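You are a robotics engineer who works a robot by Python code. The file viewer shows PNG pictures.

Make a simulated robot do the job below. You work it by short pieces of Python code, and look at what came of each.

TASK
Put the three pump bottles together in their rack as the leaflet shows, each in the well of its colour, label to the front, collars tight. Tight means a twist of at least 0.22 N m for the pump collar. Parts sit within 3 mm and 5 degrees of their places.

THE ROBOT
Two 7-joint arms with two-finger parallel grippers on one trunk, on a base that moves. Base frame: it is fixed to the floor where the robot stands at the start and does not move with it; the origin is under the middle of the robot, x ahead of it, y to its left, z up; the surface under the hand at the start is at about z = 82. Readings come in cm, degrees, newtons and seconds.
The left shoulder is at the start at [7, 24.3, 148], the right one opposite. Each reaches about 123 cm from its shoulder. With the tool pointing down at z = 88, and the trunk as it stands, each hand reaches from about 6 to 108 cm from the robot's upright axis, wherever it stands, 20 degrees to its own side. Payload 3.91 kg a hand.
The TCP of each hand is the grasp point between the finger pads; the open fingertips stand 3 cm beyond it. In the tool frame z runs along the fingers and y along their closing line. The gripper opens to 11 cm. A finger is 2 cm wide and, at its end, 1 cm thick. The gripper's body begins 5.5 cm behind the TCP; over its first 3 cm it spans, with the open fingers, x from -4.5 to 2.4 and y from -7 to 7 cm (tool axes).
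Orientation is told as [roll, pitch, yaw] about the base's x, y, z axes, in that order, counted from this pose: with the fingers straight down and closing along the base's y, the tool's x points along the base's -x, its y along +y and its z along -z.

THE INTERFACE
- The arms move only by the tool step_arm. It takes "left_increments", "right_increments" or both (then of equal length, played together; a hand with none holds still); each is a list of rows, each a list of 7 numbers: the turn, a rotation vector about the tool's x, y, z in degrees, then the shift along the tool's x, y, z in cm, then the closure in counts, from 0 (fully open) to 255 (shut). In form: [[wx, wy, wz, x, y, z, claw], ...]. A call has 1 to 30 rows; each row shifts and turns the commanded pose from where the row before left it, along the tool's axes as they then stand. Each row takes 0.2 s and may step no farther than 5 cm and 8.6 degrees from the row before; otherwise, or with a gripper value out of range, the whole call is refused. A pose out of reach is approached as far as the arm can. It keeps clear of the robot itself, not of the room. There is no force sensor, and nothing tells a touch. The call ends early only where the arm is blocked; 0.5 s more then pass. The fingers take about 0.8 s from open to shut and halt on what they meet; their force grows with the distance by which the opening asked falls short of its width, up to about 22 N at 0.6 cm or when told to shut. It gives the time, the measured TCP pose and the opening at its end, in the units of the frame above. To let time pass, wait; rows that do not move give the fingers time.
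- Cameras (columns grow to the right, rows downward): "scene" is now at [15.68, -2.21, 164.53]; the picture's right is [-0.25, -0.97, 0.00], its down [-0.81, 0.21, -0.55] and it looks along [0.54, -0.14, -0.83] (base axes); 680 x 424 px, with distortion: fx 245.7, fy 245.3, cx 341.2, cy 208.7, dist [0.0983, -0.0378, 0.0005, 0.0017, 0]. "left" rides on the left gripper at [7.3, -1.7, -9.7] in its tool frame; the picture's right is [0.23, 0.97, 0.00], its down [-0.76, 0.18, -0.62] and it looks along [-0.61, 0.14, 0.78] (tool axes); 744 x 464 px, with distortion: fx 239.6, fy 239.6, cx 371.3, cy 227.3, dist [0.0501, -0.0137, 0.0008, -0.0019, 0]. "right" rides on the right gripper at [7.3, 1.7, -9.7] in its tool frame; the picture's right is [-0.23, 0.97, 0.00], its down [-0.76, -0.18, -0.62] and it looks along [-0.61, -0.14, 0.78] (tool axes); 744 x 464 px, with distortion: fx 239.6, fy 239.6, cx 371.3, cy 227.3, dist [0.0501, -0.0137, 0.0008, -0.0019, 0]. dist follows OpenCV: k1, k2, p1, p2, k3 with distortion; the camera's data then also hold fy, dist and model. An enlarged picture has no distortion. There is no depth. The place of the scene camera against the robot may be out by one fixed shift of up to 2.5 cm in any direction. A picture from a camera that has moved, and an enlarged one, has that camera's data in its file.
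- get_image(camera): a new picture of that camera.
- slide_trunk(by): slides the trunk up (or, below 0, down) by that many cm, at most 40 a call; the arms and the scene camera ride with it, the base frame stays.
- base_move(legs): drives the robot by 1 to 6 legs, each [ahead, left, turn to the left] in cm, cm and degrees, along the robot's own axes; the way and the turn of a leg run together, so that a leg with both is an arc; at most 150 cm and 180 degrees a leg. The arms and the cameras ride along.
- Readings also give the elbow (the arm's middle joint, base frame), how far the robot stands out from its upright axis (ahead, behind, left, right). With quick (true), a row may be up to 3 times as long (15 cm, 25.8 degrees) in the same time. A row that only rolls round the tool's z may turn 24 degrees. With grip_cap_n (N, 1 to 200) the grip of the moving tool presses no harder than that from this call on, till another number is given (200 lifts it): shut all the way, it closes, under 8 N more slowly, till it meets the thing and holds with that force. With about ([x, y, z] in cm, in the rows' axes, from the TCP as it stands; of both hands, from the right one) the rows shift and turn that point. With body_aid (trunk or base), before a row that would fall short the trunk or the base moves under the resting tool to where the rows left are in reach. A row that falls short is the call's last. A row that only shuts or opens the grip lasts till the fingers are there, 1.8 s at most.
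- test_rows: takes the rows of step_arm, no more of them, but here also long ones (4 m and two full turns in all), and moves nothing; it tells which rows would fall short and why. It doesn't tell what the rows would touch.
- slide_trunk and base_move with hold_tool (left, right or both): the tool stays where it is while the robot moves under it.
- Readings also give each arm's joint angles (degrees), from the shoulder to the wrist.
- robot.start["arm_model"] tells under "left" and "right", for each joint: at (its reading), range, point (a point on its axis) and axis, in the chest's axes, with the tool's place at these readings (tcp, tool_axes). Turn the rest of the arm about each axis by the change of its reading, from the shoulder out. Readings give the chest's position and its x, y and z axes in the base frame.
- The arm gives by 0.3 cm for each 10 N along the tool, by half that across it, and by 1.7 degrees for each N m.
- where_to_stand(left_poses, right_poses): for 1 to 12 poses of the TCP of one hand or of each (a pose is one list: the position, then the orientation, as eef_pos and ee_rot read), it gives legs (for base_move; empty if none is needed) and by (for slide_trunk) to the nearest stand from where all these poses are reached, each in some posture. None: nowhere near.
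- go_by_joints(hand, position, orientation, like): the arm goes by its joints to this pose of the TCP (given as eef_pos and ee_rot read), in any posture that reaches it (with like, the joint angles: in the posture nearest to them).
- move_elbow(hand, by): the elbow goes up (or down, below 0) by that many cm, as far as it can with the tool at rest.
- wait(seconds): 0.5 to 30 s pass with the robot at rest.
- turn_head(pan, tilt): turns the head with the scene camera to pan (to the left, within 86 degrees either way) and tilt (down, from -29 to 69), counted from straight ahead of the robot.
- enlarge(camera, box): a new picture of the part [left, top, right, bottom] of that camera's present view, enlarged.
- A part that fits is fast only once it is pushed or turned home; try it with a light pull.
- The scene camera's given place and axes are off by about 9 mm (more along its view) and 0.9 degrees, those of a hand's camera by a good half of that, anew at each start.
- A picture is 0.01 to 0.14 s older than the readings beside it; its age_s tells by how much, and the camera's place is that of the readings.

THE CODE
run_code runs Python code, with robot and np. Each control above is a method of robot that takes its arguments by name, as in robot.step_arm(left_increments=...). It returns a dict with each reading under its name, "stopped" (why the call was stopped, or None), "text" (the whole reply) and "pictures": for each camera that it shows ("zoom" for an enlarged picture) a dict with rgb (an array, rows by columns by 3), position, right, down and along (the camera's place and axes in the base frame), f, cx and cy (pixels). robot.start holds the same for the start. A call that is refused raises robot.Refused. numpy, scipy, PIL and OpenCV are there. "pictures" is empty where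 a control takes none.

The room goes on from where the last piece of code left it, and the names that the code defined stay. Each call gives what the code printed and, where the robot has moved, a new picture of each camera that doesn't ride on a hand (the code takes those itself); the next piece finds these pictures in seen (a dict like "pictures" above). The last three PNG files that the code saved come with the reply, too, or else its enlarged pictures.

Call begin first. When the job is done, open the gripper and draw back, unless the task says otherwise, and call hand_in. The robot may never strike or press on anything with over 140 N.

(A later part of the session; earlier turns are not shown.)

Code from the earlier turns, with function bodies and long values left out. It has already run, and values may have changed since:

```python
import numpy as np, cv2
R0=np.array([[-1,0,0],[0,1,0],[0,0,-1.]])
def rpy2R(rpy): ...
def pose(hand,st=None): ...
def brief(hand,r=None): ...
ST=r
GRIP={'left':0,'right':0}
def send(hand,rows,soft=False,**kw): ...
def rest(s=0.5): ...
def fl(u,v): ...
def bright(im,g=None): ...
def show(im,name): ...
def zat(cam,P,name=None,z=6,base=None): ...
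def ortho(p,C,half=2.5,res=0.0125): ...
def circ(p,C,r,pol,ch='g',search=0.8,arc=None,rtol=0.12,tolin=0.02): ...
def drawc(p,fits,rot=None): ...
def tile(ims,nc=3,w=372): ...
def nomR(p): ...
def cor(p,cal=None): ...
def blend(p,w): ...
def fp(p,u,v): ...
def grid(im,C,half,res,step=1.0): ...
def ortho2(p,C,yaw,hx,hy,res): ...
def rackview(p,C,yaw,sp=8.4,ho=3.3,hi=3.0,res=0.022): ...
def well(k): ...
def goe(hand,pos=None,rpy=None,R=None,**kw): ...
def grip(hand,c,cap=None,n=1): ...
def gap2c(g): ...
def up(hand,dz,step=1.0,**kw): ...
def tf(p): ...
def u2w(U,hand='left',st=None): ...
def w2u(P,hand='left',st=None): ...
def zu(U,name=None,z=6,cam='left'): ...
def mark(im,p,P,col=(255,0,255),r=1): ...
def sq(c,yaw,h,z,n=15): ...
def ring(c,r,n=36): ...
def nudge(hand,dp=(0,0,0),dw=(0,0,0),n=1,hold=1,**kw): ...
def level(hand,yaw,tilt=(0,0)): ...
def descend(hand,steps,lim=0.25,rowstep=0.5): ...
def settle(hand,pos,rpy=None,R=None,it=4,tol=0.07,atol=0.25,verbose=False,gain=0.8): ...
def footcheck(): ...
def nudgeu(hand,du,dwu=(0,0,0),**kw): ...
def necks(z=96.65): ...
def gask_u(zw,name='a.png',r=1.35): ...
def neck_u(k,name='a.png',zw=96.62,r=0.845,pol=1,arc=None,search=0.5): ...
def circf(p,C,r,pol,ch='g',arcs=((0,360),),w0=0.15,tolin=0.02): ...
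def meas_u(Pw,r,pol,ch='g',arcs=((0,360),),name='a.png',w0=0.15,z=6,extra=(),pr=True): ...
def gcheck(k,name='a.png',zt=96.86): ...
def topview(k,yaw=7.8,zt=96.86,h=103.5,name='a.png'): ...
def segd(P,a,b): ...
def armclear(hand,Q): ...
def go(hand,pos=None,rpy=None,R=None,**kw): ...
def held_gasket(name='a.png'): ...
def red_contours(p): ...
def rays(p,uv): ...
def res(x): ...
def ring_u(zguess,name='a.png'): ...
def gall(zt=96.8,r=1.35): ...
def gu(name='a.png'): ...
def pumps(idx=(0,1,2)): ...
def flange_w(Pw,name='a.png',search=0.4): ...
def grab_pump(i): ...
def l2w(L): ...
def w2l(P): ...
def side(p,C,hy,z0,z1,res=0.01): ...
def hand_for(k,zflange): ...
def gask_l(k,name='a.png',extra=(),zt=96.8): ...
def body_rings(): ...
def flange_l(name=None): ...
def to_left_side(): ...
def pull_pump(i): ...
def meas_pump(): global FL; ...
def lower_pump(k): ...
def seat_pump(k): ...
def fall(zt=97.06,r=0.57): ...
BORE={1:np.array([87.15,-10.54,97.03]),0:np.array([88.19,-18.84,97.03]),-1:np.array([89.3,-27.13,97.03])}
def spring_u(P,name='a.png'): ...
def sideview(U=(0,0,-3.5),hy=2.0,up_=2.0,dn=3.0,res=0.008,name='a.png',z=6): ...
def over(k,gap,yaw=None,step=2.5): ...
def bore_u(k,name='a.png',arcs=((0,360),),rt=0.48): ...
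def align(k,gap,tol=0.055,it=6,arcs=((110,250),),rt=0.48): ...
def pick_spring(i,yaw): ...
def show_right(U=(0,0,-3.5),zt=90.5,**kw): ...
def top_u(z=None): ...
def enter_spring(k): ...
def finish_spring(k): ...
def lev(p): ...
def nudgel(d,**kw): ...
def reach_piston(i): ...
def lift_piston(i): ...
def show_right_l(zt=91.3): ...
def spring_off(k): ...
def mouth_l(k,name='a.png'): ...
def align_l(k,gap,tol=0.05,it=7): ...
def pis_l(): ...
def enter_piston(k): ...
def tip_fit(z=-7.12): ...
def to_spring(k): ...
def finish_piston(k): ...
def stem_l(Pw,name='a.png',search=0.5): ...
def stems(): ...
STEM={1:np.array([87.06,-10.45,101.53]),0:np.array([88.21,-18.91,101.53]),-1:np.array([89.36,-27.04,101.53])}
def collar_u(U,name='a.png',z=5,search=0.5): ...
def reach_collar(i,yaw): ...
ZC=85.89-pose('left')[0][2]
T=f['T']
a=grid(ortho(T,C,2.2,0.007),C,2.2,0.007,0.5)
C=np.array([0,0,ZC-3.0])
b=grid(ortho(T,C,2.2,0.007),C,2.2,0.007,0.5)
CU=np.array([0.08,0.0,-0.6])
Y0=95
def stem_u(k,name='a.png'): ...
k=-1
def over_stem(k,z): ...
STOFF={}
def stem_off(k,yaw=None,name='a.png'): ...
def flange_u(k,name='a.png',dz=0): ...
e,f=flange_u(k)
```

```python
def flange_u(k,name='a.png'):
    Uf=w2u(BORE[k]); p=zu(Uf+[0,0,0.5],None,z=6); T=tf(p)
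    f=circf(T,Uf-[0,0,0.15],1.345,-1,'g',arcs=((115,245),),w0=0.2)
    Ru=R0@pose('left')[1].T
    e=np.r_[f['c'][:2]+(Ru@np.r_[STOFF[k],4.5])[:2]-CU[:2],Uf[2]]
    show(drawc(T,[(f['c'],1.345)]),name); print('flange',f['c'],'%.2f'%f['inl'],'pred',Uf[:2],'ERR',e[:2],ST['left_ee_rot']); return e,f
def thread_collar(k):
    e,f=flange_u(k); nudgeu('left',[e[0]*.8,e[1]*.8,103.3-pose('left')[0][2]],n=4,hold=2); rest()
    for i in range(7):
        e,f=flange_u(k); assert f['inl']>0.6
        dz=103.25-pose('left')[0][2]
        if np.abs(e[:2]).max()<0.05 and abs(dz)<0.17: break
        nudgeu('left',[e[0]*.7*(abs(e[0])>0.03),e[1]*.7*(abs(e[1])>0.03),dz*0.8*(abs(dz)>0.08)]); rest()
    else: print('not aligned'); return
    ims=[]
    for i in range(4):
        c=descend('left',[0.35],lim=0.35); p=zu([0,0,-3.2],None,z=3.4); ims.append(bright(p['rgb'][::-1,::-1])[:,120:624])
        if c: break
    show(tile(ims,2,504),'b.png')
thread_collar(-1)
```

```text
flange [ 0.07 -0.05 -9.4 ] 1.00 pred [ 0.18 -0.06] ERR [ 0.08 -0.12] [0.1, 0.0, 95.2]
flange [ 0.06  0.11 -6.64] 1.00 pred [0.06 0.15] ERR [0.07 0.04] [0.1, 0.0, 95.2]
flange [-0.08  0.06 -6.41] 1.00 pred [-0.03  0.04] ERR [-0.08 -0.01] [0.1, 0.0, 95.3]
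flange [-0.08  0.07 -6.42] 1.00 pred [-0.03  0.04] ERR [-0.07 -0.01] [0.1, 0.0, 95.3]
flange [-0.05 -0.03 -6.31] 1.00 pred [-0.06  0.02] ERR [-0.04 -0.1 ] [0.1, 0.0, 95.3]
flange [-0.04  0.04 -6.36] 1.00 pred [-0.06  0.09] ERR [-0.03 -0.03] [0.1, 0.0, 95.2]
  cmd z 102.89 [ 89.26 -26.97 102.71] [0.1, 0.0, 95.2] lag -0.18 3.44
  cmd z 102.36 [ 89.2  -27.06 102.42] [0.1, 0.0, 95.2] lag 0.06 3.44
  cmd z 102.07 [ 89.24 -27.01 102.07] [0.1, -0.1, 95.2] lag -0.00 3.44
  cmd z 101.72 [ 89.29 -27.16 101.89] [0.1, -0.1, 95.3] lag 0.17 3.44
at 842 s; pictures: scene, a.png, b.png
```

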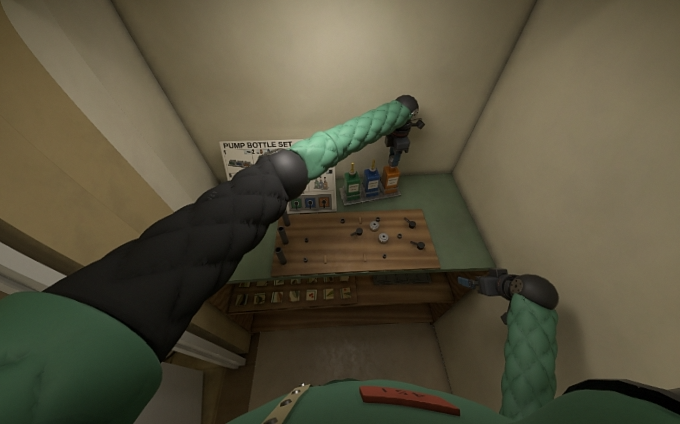

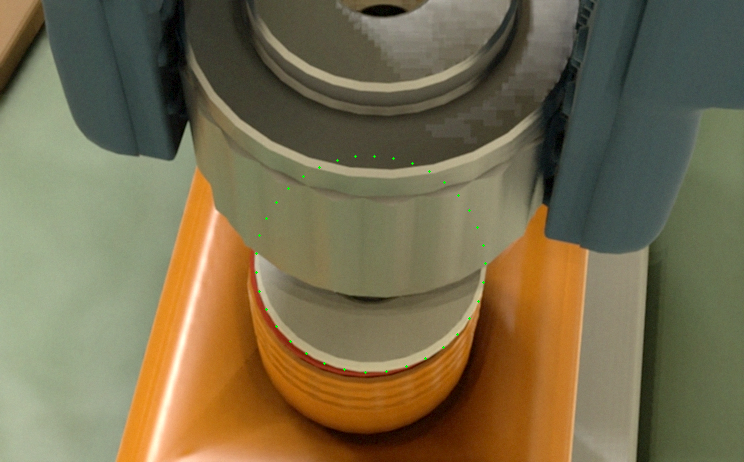

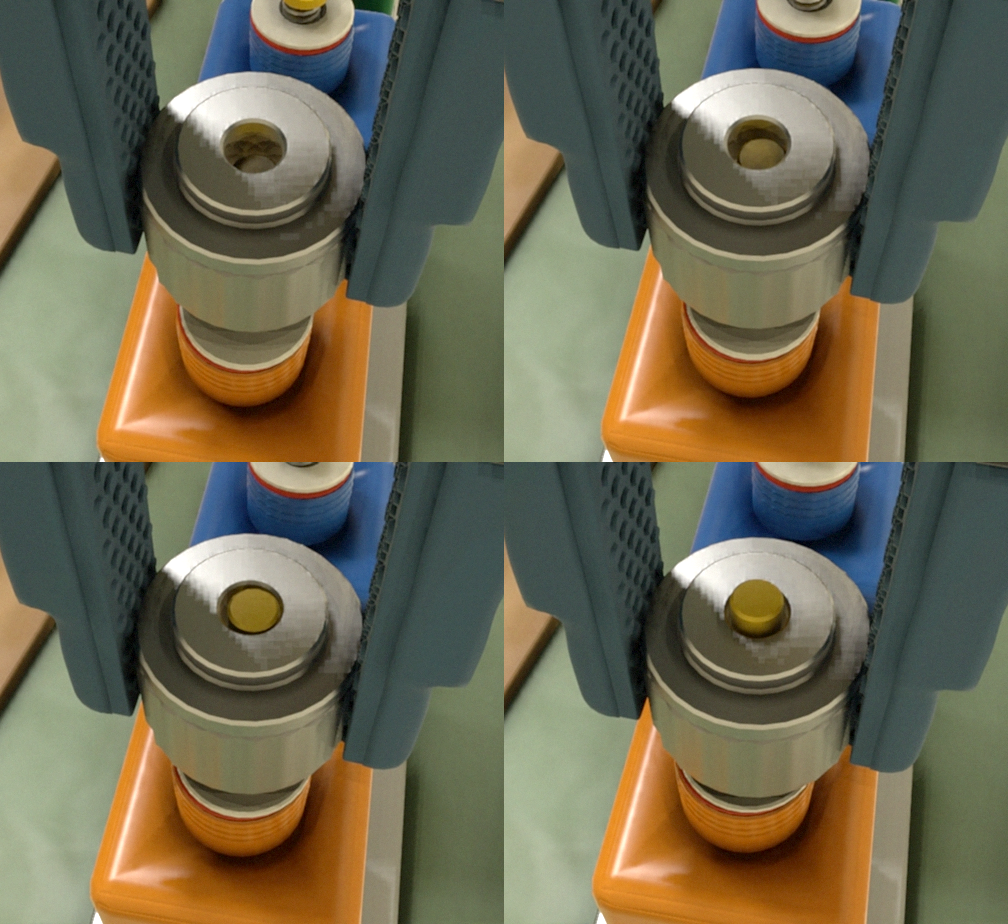

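```python
import inspect
print(brief('left'))
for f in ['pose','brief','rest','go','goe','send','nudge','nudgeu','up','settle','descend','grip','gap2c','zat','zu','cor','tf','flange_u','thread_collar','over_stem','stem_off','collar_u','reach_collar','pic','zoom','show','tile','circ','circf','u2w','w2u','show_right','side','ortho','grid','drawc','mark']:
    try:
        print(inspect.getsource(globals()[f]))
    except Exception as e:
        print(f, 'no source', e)
```

```text
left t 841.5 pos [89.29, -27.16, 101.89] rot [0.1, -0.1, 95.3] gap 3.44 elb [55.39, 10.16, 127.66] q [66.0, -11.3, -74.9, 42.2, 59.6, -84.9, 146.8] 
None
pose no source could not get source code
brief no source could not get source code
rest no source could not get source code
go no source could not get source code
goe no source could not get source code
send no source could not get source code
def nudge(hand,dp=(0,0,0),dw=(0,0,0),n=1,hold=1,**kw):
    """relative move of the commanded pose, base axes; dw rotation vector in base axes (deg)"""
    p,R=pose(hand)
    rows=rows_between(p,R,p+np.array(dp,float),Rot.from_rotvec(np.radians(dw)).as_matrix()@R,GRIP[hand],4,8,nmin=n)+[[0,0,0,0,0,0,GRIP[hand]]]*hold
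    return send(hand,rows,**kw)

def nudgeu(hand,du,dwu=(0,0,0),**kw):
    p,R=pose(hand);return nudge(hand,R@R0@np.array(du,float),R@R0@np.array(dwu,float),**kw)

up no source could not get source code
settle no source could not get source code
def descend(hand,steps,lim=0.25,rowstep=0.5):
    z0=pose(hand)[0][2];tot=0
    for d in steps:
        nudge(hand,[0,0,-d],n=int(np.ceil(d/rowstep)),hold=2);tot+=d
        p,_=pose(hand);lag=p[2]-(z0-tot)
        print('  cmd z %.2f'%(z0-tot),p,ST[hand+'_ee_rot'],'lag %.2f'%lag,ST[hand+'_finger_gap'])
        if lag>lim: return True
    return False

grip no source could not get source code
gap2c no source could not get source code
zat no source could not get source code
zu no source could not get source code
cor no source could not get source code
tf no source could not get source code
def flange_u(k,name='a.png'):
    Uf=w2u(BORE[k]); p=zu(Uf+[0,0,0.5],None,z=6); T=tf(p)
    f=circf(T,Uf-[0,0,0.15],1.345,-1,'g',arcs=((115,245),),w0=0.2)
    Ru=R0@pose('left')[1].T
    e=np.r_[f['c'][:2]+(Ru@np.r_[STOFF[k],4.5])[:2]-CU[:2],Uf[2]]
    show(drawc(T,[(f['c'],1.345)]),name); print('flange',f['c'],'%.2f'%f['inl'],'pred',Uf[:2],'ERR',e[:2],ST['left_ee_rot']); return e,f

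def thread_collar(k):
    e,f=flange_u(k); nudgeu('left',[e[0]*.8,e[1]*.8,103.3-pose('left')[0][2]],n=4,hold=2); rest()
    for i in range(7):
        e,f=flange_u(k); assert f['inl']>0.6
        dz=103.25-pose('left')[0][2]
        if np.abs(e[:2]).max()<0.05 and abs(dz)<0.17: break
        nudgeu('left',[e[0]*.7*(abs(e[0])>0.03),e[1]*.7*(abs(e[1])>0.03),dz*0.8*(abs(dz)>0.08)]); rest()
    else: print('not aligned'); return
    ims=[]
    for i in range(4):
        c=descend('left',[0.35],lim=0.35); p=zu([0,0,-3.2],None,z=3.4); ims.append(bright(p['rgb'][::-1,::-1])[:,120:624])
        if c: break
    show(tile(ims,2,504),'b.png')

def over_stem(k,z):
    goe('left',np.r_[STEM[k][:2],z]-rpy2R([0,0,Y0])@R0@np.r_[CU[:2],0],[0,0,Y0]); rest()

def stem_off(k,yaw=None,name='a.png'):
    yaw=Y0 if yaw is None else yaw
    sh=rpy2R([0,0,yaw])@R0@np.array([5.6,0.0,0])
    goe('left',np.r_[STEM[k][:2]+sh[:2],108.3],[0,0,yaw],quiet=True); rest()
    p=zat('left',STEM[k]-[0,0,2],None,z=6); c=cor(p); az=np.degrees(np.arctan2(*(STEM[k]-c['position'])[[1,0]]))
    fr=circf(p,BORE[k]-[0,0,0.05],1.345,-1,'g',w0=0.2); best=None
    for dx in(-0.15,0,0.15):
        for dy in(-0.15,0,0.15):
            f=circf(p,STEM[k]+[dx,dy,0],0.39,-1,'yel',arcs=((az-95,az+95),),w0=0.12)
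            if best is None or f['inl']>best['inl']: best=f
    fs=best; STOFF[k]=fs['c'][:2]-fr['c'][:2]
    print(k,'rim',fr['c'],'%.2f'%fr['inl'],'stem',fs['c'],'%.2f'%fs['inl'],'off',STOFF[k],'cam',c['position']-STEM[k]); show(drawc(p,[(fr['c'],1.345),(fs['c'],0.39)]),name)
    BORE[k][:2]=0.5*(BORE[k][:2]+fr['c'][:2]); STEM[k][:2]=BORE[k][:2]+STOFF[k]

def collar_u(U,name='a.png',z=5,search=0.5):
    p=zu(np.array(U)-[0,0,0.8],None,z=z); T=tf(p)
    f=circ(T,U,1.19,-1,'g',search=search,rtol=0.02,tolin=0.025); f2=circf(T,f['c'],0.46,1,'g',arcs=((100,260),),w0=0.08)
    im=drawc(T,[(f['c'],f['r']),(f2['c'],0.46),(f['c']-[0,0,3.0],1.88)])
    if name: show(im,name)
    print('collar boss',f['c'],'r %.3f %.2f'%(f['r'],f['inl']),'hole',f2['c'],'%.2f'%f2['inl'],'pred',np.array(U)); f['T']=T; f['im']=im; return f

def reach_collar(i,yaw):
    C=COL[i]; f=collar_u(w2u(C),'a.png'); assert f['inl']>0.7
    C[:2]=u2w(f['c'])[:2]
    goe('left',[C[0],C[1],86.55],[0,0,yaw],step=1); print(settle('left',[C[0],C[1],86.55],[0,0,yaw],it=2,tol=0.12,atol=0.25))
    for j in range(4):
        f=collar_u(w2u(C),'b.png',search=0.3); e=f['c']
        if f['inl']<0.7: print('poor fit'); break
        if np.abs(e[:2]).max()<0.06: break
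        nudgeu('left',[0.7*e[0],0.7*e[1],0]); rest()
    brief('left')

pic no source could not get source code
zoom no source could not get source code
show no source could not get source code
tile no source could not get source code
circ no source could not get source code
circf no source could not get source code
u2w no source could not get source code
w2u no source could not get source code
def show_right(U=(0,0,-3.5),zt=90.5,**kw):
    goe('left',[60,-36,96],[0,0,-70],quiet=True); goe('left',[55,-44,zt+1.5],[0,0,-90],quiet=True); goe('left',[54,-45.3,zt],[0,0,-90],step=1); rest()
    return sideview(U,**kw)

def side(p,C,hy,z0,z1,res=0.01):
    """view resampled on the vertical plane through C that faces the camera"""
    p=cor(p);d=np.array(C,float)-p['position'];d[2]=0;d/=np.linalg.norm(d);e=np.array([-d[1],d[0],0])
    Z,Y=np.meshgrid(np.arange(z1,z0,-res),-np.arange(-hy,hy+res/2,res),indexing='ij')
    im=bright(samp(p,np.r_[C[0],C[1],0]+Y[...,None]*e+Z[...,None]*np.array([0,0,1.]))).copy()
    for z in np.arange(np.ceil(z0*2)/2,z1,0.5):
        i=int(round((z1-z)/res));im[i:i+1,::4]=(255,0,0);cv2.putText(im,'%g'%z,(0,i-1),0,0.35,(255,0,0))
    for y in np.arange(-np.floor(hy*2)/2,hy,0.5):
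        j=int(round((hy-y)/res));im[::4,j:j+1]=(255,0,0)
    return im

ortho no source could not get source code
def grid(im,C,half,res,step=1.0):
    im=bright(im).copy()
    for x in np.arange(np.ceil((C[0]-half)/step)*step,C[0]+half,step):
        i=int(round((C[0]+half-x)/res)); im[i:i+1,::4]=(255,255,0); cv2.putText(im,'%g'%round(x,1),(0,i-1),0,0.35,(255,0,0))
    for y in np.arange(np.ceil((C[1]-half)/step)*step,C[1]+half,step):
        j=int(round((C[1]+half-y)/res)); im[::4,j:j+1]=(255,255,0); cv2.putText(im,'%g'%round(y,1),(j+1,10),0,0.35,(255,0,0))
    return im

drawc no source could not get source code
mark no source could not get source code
at 842 s; pictures: none, as the robot has not moved
```

```python
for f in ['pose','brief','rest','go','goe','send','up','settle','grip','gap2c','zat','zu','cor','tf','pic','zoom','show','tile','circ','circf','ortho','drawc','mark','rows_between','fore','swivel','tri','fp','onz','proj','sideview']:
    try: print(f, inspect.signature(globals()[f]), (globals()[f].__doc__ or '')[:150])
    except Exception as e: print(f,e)
print(STOFF,BORE,STEM,CU,GRIP)
print(robot.start['arm_model']['left'])
e,f=flange_u(-1,'a.png')
p=zu([0,0,-3.2],None,z=2.5); show(bright(p['rgb'][::-1,::-1]),'b.png')
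p=zat('scene',[88.5,-21,95],None,z=5); show(bright(p['rgb']),'c.png')
```

```text
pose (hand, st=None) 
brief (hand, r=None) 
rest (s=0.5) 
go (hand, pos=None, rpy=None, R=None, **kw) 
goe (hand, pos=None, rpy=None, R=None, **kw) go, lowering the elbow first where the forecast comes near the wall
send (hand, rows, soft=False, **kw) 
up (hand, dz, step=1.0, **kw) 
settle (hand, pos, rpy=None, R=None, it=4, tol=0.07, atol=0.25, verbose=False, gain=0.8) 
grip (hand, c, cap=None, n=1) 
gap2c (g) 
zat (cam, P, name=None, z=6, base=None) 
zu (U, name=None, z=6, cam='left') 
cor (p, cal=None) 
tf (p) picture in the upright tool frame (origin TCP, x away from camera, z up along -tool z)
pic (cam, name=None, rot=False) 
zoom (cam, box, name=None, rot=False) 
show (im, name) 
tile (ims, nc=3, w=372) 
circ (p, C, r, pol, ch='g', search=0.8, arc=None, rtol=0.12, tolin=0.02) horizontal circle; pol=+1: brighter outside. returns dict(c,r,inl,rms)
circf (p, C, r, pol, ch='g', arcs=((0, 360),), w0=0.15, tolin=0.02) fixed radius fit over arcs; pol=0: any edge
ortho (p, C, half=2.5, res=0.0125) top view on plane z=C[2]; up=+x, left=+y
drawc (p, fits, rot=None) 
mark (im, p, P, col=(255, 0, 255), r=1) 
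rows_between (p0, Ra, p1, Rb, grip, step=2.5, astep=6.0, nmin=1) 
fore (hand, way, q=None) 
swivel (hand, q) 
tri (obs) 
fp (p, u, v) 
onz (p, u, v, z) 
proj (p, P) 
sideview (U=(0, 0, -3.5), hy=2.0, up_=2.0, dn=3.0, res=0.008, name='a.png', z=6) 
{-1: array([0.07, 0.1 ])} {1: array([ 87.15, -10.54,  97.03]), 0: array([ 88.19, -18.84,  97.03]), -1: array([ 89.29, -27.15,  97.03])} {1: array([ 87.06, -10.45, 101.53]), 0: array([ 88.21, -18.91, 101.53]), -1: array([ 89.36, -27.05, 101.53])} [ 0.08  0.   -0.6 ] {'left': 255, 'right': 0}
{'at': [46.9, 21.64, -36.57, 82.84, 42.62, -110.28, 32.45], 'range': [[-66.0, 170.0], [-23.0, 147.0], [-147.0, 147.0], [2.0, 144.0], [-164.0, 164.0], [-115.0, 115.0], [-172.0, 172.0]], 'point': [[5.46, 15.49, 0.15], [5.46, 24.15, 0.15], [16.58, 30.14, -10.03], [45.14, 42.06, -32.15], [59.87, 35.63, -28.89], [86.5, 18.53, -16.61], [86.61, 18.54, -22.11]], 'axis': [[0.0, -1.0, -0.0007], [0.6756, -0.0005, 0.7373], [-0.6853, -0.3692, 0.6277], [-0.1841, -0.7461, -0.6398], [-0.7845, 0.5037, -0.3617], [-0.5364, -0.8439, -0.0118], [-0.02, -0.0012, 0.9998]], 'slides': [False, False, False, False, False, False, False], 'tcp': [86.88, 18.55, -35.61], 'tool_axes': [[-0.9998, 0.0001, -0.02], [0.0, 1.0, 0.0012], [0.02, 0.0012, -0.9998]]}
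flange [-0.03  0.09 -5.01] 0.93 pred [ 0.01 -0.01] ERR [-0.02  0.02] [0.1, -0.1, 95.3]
at 842 s; pictures: a.png, b.png, c.png
```

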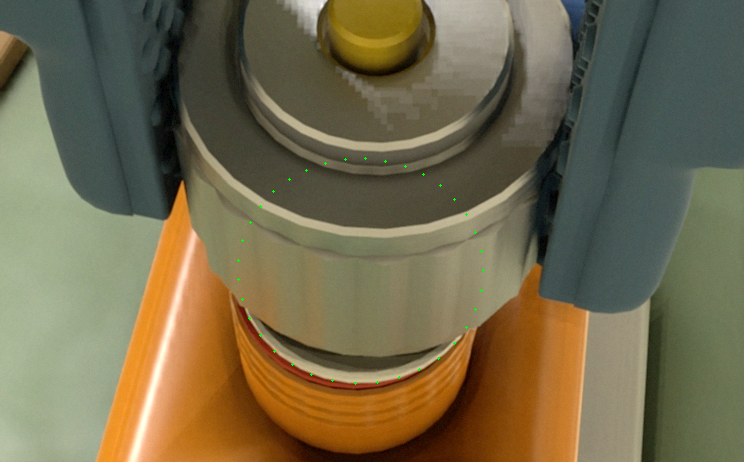

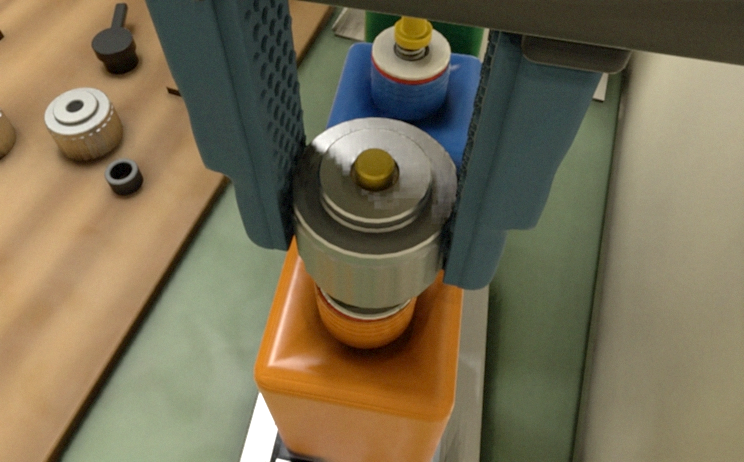

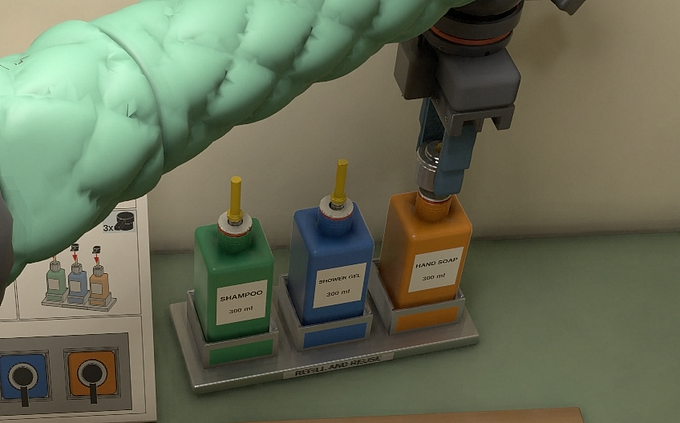

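```python
nudgeu('left',[-0.07,0.06,0]); rest()
e,f=flange_u(-1,'a.png')
ims=[]
for i in range(4):
    c=descend('left',[0.3],lim=0.3); p=zu([0,0,-3.2],None,z=3.4); ims.append(bright(p['rgb'][::-1,::-1])[:,120:624])
    if c: break
show(tile(ims,2,504),'b.png')
```

```text
flange [-0.   -0.03 -4.8 ] 0.82 pred [ 0.11 -0.  ] ERR [ 0.01 -0.1 ] [0.1, -0.1, 95.2]
  cmd z 101.38 [ 89.31 -27.2  101.48] [0.1, -0.1, 95.2] lag 0.10 3.44
  cmd z 101.18 [ 89.18 -27.07 101.21] [0.1, 0.0, 95.2] lag 0.03 3.44
  cmd z 100.91 [ 89.2  -27.22 100.81] [0.1, 0.0, 95.2] lag -0.10 3.44
  cmd z 100.51 [ 89.35 -27.19 100.57] [0.1, 0.0, 95.2] lag 0.06 3.44
at 846 s; pictures: scene, a.png, b.png
```

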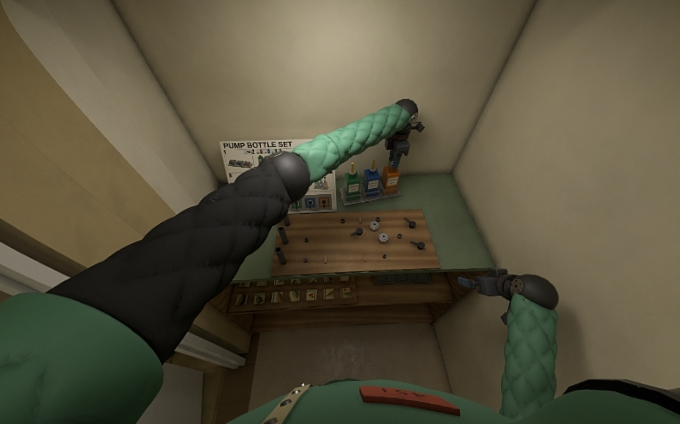

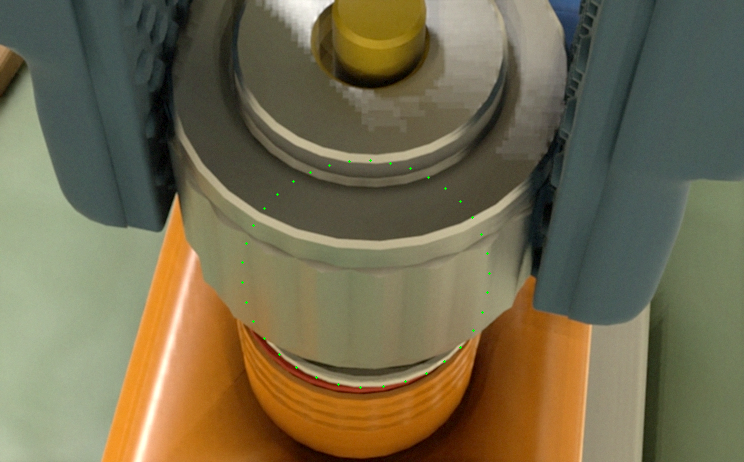

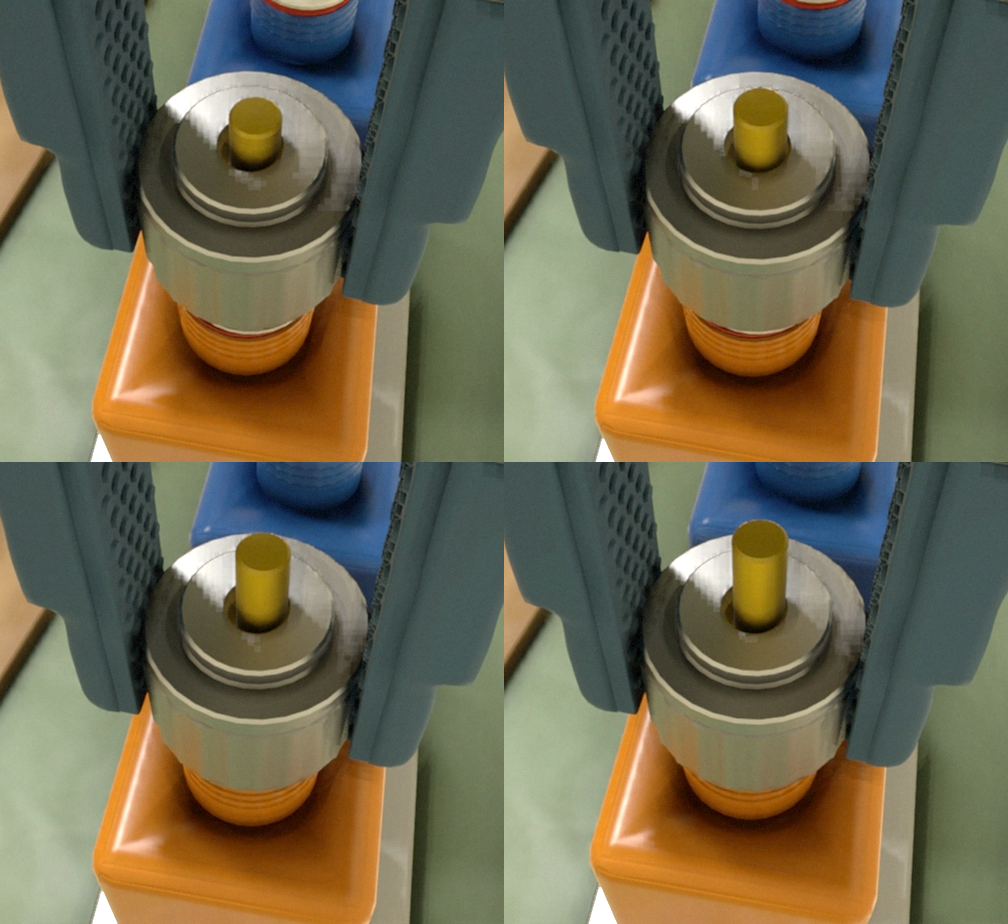

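```python
ims=[]
for i in range(4):
    c=descend('left',[0.3],lim=0.2); p=zu([0,0,-3.2],None,z=3.4); ims.append(bright(p['rgb'][::-1,::-1])[:,120:624])
    if c: break
show(tile(ims,2,504),'b.png')
p=zat('scene',[89.3,-27,98],None,z=10); show(bright(p['rgb']),'c.png')
```

```text
cmd z 100.27 [ 89.19 -27.21 100.38] [0.1, 0.0, 95.3] lag 0.11 3.44
  cmd z 100.08 [ 89.15 -27.15 100.09] [0.0, 0.0, 95.2] lag 0.01 3.44
  cmd z 99.79 [ 89.34 -27.22  99.99] [0.0, -0.1, 95.2] lag 0.20 3.44
  cmd z 99.69 [ 89.34 -27.24  99.98] [0.0, -0.1, 95.2] lag 0.29 3.44
at 848 s; pictures: scene, b.png, c.png
```

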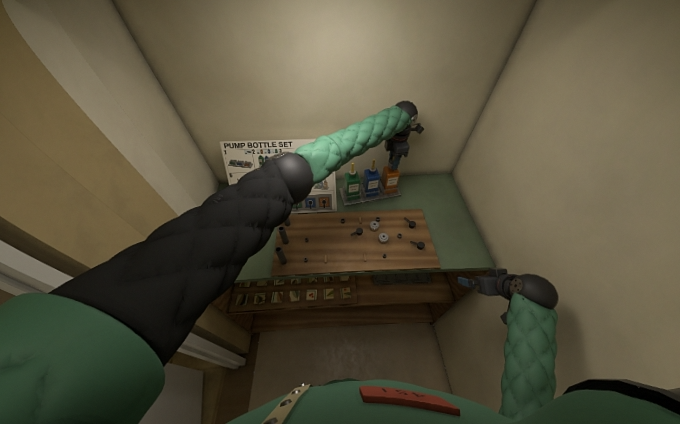

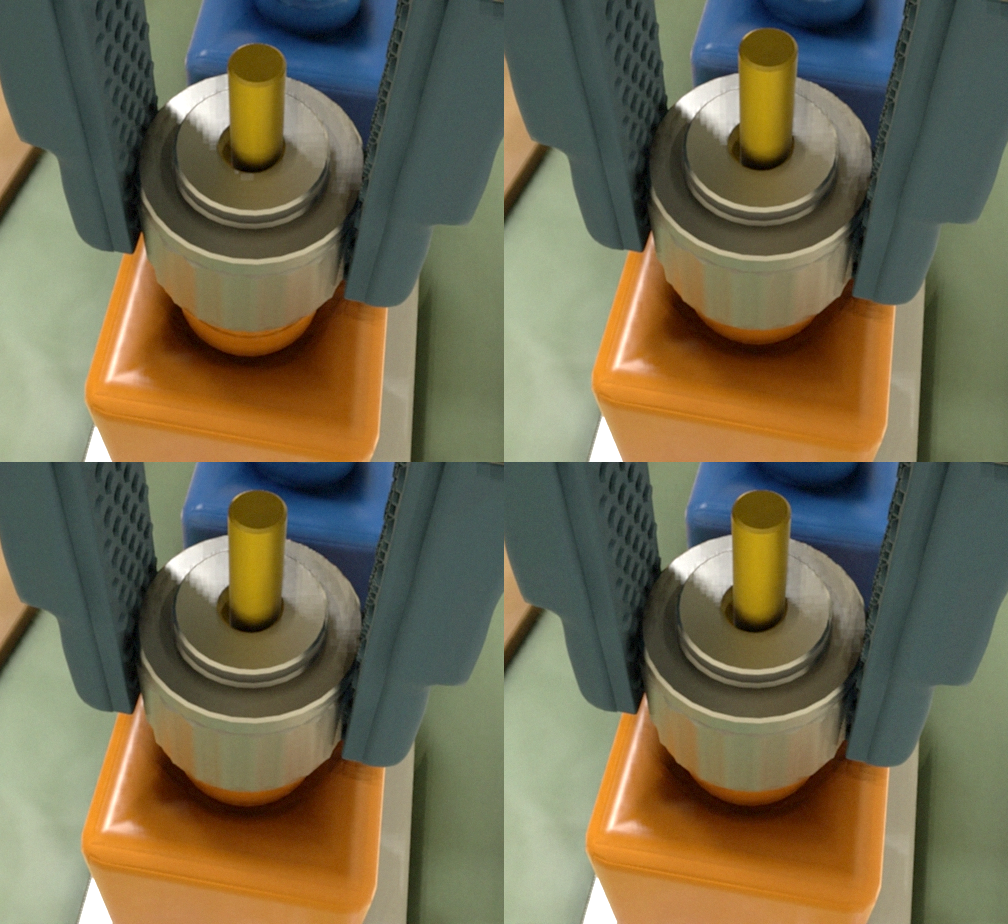

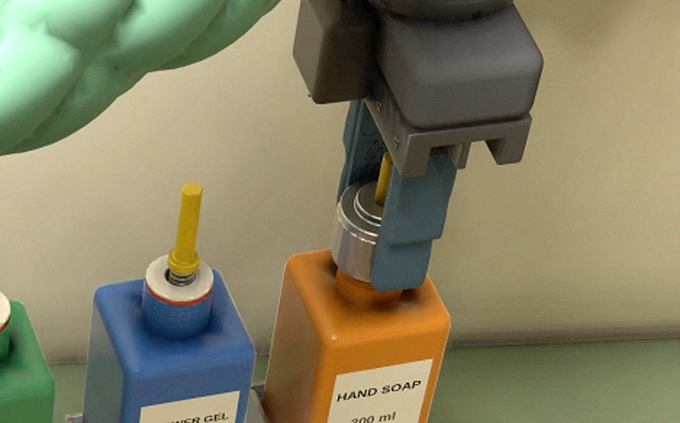

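```python
nudge('left',[0,0,0.35],hold=2); rest(); brief('left')
S0=zat('scene',[88.3,-19,90],None,z=5)
for i in range(3):
    nudge('left',[0,0,0],[0,0,-20],hold=2); brief('left')
p=zu([0,0,-3.2],None,z=3.4); show(bright(p['rgb'][::-1,::-1]),'b.png')
p=zat('scene',[89.3,-27,98],None,z=10); show(bright(p['rgb']),'c.png')
```

```text
left t 849.6 pos [89.35, -27.25, 99.99] rot [0.0, -0.1, 95.2] gap 3.44 elb [54.65, 9.12, 127.06] q [65.2, -12.4, -74.8, 39.7, 58.8, -83.6, 145.7] 
left t 850.8 pos [89.32, -27.27, 99.96] rot [0.1, 0.0, 75.0] gap 3.44 elb [54.99, 9.15, 127.33] q [66.1, -12.1, -77.5, 39.7, 61.6, -82.5, 126.0] 
left t 852.1 pos [89.32, -27.26, 99.94] rot [0.1, -0.1, 54.9] gap 3.44 elb [55.09, 9.64, 127.77] q [66.4, -12.1, -78.1, 39.7, 62.2, -82.4, 106.1] 
left t 853.1 pos [89.27, -27.2, 100.02] rot [0.1, 0.0, 34.8] gap 3.44 elb [54.98, 9.3, 127.99] q [66.6, -12.0, -78.7, 39.7, 62.9, -82.2, 86.2]
at 853 s; pictures: scene, b.png, c.png
```

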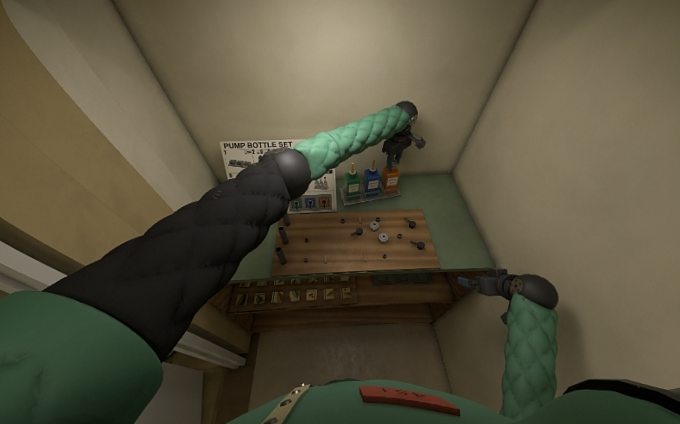

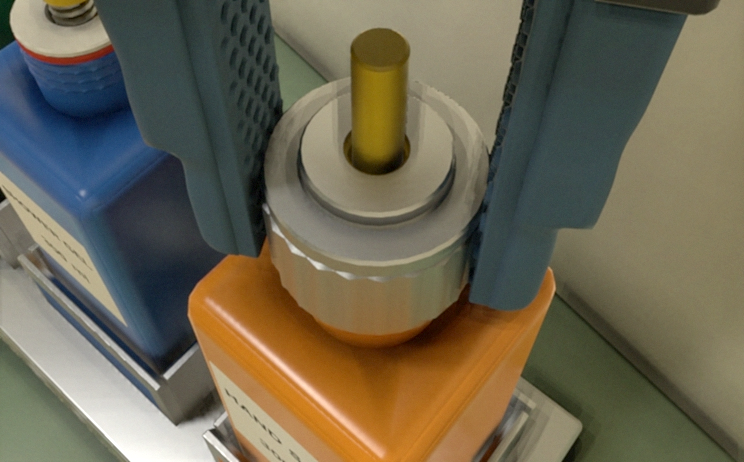

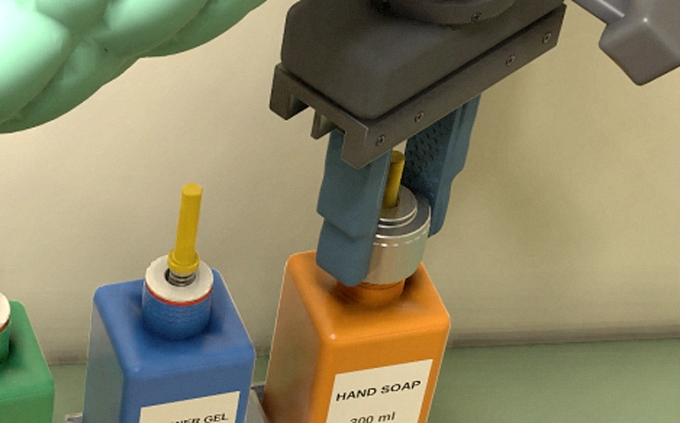

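```python
def stem_h(name=None):
    """height of stem top in the hand frame, from the hand camera"""
    p=zu([0,0,0.5],None,z=5); T=tf(p)
    if name: show(bright(p['rgb'][::-1,::-1]),name)
    return p,T
log=[]
for i in range(8):
    nudge('left',[0,0,0],[0,0,-20],hold=2); brief('left')
    if i in(1,3,5,7):
        p=zu([0,0,-3.2],None,z=3.4); log.append(bright(p['rgb'][::-1,::-1])[:,120:624])
show(tile(log,2,504),'b.png')
p=zat('scene',[89.3,-27,98],None,z=10); show(bright(p['rgb']),'c.png')
```

```text
left t 854.4 pos [89.29, -27.18, 100.0] rot [0.2, 0.1, 15.1] gap 3.44 elb [55.21, 9.49, 128.12] q [67.6, -11.7, -81.2, 40.1, 65.6, -81.4, 67.1] 
left t 855.5 pos [89.29, -27.24, 99.99] rot [0.4, 0.1, -4.7] gap 3.44 elb [55.52, 9.64, 128.64] q [67.8, -11.9, -81.8, 39.8, 65.9, -81.2, 47.2] 
left t 856.6 pos [89.35, -27.27, 99.96] rot [0.4, -0.3, -25.0] gap 3.44 elb [55.63, 9.8, 129.04] q [68.5, -11.6, -83.7, 40.2, 67.6, -80.4, 27.6] 
left t 857.7 pos [89.19, -27.26, 99.88] rot [0.1, -0.3, -45.1] gap 3.44 elb [55.87, 9.98, 129.59] q [69.0, -11.4, -85.3, 40.2, 69.5, -79.5, 7.6] 
left t 858.8 pos [89.2, -27.27, 99.87] rot [0.1, -0.1, -64.9] gap 3.44 elb [55.87, 9.98, 129.59] q [69.1, -11.5, -85.5, 40.1, 69.8, -79.5, -12.3] 
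left t 859.9 pos [89.14, -27.27, 99.86] rot [0.5, -0.1, -85.2] gap 3.44 elb [56.32, 10.13, 129.74] q [69.6, -11.3, -87.3, 40.3, 71.3, -78.6, -32.1] 
left t 861.0 pos [89.18, -27.21, 99.83] rot [0.2, -0.3, -105.0] gap 3.44 elb [56.17, 10.03, 129.87] q [69.7, -11.2, -87.3, 40.4, 71.7, -78.5, -52.2] 
left t 862.2 pos [89.38, -27.21, 99.84] rot [0.0, -0.2, -125.4] gap 3.44 elb [56.49, 9.72, 130.46] q [70.5, -11.5, -89.1, 39.8, 73.9, -78.1, -72.5]
at 862 s; pictures: scene, b.png, c.png
```

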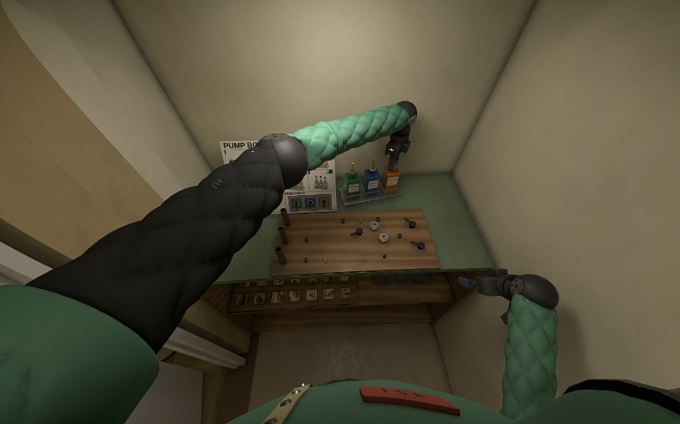

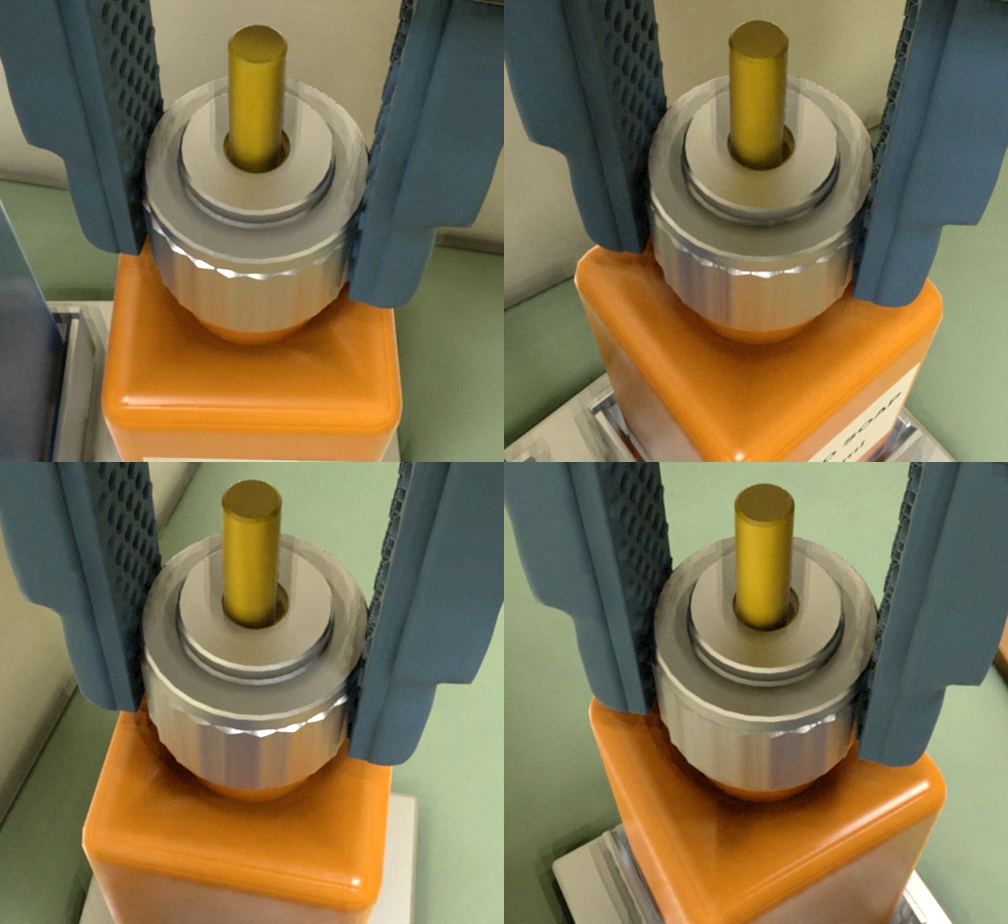

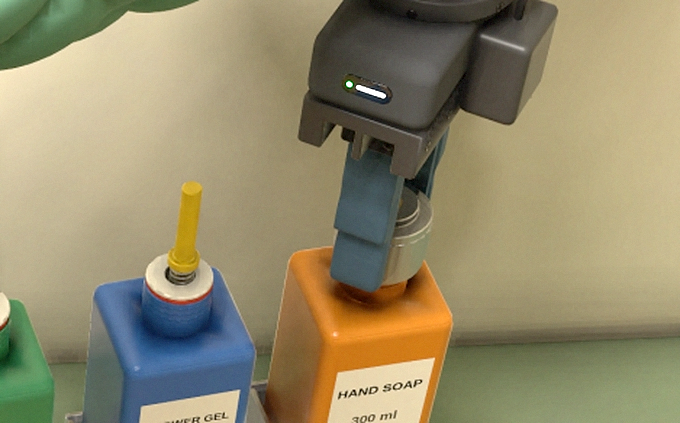

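```python
p0=zu([0,0,-1.5],None,z=4.5)
grip('left',gap2c(4.8)); rest(); brief('left')
p1=zu([0,0,-1.5],None,z=4.5)
show(tile([bright(p0['rgb'][::-1,::-1])[:,120:624],bright(p1['rgb'][::-1,::-1])[:,120:624]],2,504),'b.png')
f=collar_u([0.08,0,-0.5],'a.png')
```

```text
left t 863.6 pos [89.25, -27.12, 99.71] rot [0.3, -0.4, -125.3] gap 4.86 elb [56.19, 10.1, 130.68] q [70.4, -11.1, -89.1, 40.5, 73.8, -77.8, -72.2] 
collar boss [-0.    0.04 -0.5 ] r 1.180 0.59 hole [-0.01  0.07 -0.5 ] 0.76 pred [ 0.08  0.   -0.5 ]
at 864 s; pictures: scene, b.png, a.png
```

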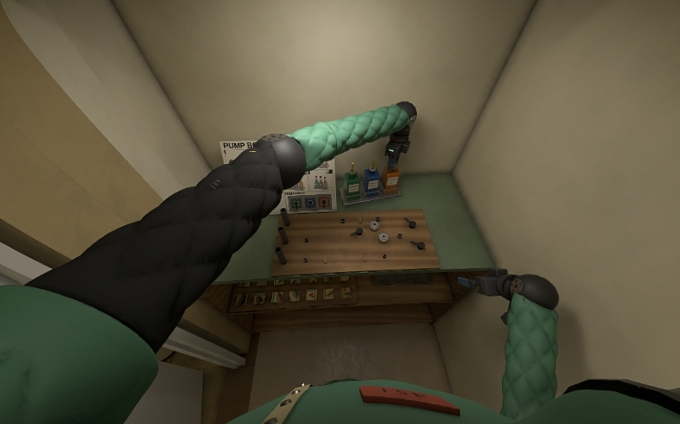

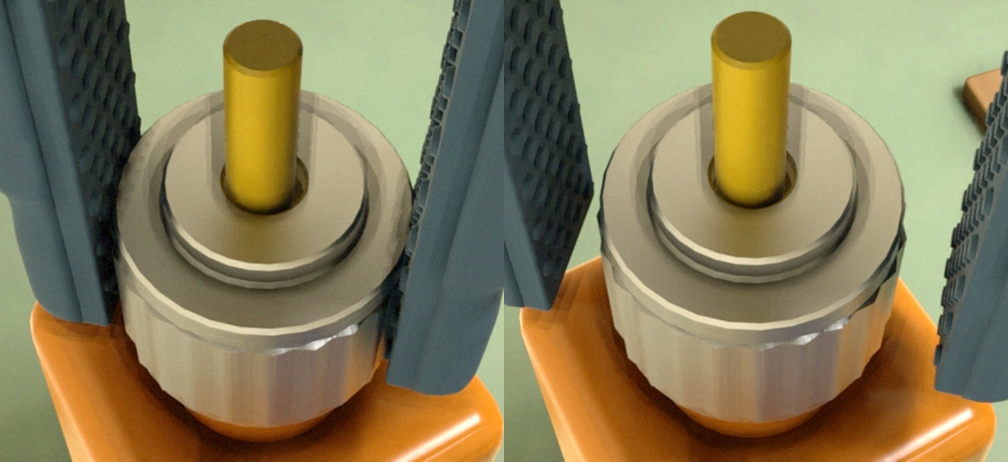

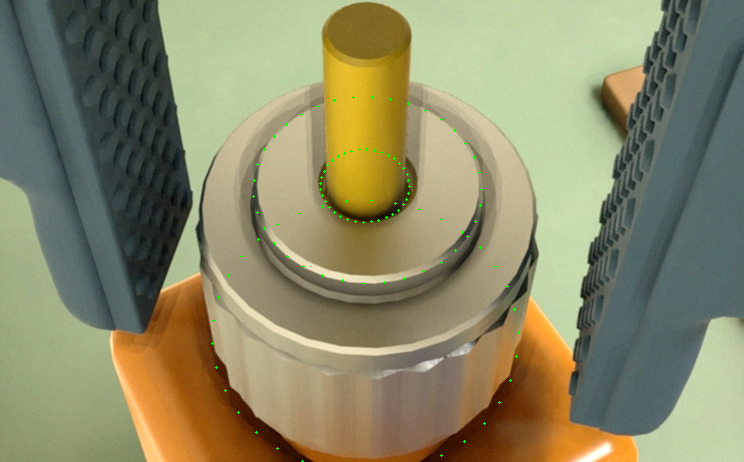

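```python
def roll(deg,dz=0.0,per=8.0,hold=2):
    """pure roll about tool z; deg>0 = clockwise from above; dz>0 down"""
    n=int(np.ceil(abs(deg)/per)); g=GRIP['left']
    return send('left',[[0,0,deg/n,0,0,dz/n,g]]*n+[[0,0,0,0,0,0,g]]*hold)
def yaw_now(): return ST['left_ee_rot'][2]
def wind_back(to=95):
    roll(-(to-yaw_now()),per=16); rest()
def collar_c(ztop,name='a.png'):
    """collar centre in the hand frame from its boss, stem ignored"""
    U=np.array([0.05,0,ztop-pose('left')[0][2]])
    p=zu(U-[0,0,0.8],None,z=5); T=tf(p)
    f=circf(T,U,1.19,-1,'g',arcs=((60,300),),w0=0.2)
    f2=circ(T,f['c'],1.19,-1,'g',search=0.15,rtol=0.06,tolin=0.025)
    if name: show(drawc(T,[(f['c'],1.19)]),name)
    print('collar',f['c'],'%.2f'%f['inl'],'free r %.3f'%f2['r'],f2['c'],'%.2f'%f2['inl'],'world',u2w(f['c'])); return f
wind_back(95); brief('left')
f=collar_c(99.22)
p=zat('scene',[88.3,-19,90],None,z=5); show(bright(p['rgb']),'c.png')
```

```text
left t 867.4 pos [89.27, -27.15, 99.73] rot [0.0, 0.3, 95.0] gap 4.86 elb [54.74, 9.18, 127.02] q [65.0, -12.0, -74.9, 40.2, 59.0, -83.2, 145.6] 
collar [-0.06 -0.01 -0.51] 0.64 free r 1.179 [-0.07 -0.02 -0.51] 0.69 world [ 89.29 -27.21  99.22]
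at 867 s; pictures: scene, a.png, c.png
```

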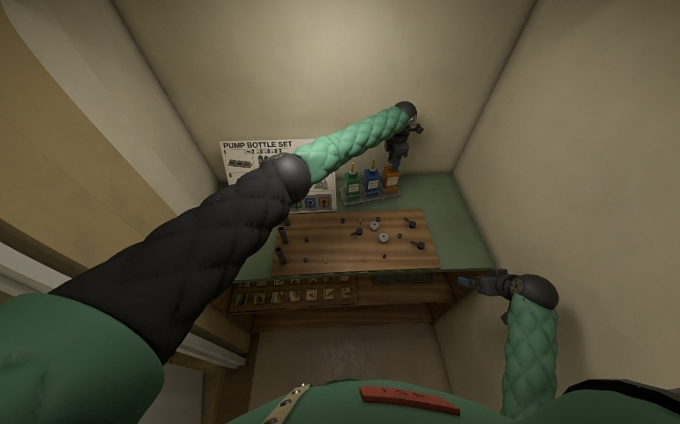

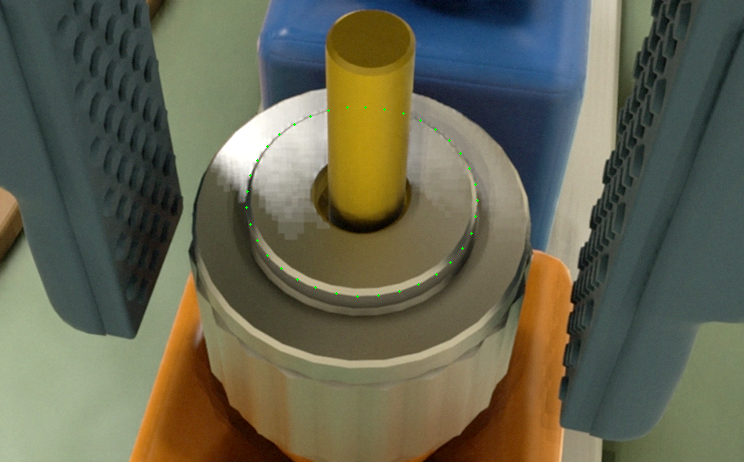

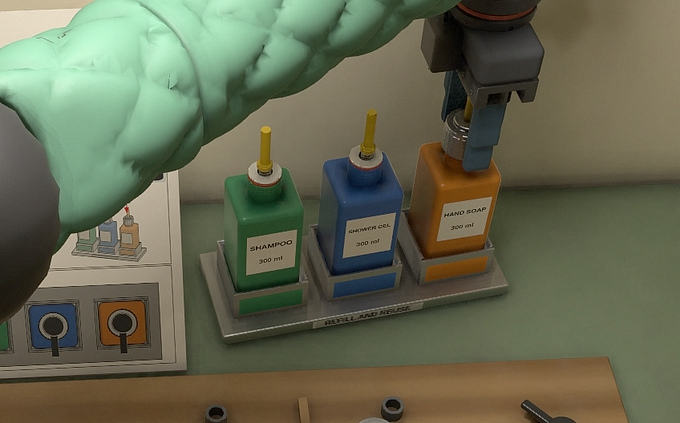

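```python
ux=np.array([np.cos(np.radians(7.8)),np.sin(np.radians(7.8)),0]); uy=np.array([-ux[1],ux[0],0])
def rackpt(k,fx,z): return np.r_[88.12,-18.83,0]+k*8.33*uy+fx*ux+[0,0,z]
def watch():
    p=zat('scene',[87.5,-19,88],None,z=6); return p
def shifts(p,p0,pts=None):
    g=cv2.cvtColor(p['rgb'],cv2.COLOR_RGB2GRAY).astype(np.float32); g0=cv2.cvtColor(p0['rgb'],cv2.COLOR_RGB2GRAY).astype(np.float32); out=[]
    for (u,v,h) in (pts or WPTS):
        t=g0[v-h:v+h,u-h:u+h]; s=g[max(v-h-14,0):v+h+14,max(u-h-14,0):u+h+14]
        m=cv2.matchTemplate(s,t,cv2.TM_CCOEFF_NORMED); j,i=np.unravel_index(m.argmax(),m.shape)
        def sub(a,b,c): return 0.5*(a-c)/(a-2*b+c)
        di=sub(*m[j,i-1:i+2]) if 0<i<m.shape[1]-1 else 0; dj=sub(*m[j-1:j+2,i]) if 0<j<m.shape[0]-1 else 0
        out.append((round(float(i+di-min(14,u-h)),1),round(float(j+dj-min(14,v-h)),1)))
    return out
W0=watch(); show(bright(W0['rgb']),'c.png')
```

```text
at 867 s; pictures: c.png
```

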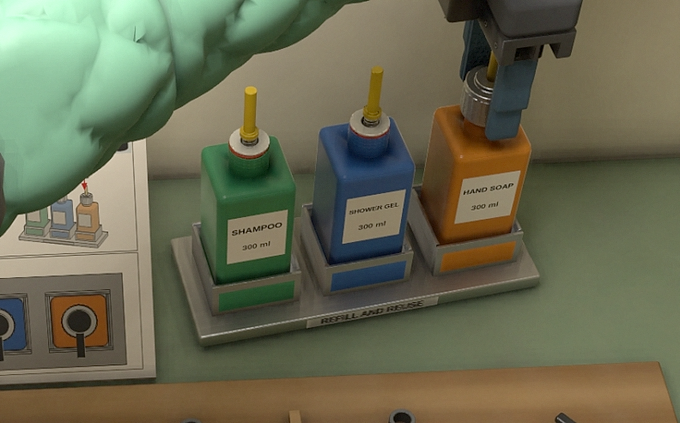

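```python
WPTS=[(488,197,26),(373,217,26),(257,237,26),(215,330,18),(522,275,18),(110,355,20)]
def stroke(n=11,step=20,pitch=0.3,pre=0.1,cap=15,shots=(),lagstop=1.2,k=-1):
    grip('left',255,cap=cap); rest(); brief('left')
    y0=yaw_now(); ims=[]
    if pre: nudge('left',[0,0,-pre],hold=0)
    for i in range(n):
        roll(step,dz=pitch*step/360,per=7,hold=2)
        lag=(yaw_now()-(y0-step*(i+1))+180)%360-180; s=shifts(watch(),W0)
        print('  yaw %.1f lag %.1f'%(yaw_now(),lag),pose('left')[0],ST['left_ee_rot'][:2],'gap',ST['left_finger_gap'],'label',s[k+1],'rack',s[3:5],'ref',s[5])
        if i in shots:
            p=zu([0,0,-2.6],None,z=3.6); ims.append(bright(p['rgb'][::-1,::-1])[:,120:624])
        if lag>lagstop or max(np.abs(np.array(s[3:5])-s[5]).ravel())>1.6: print('STOP'); break
    if ims: show(tile(ims,2,504),'b.png')
stroke(shots=(0,3,6,10))
```

```text
left t 869.3 pos [89.33, -27.3, 99.8] rot [0.0, 0.4, 95.0] gap 3.51 elb [54.31, 9.6, 126.97] q [65.0, -12.1, -74.8, 40.2, 58.9, -83.2, 145.6] 
  yaw 75.4 lag 0.4 [ 89.24 -27.25  99.69] [-0.1, 0.4] gap 3.51 label (0.2, -1.7) rack [(-2.1, -1.2), (1.1, -1.8)] ref (-1.3, -1.2)
STOP
at 871 s; pictures: scene, b.png
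```

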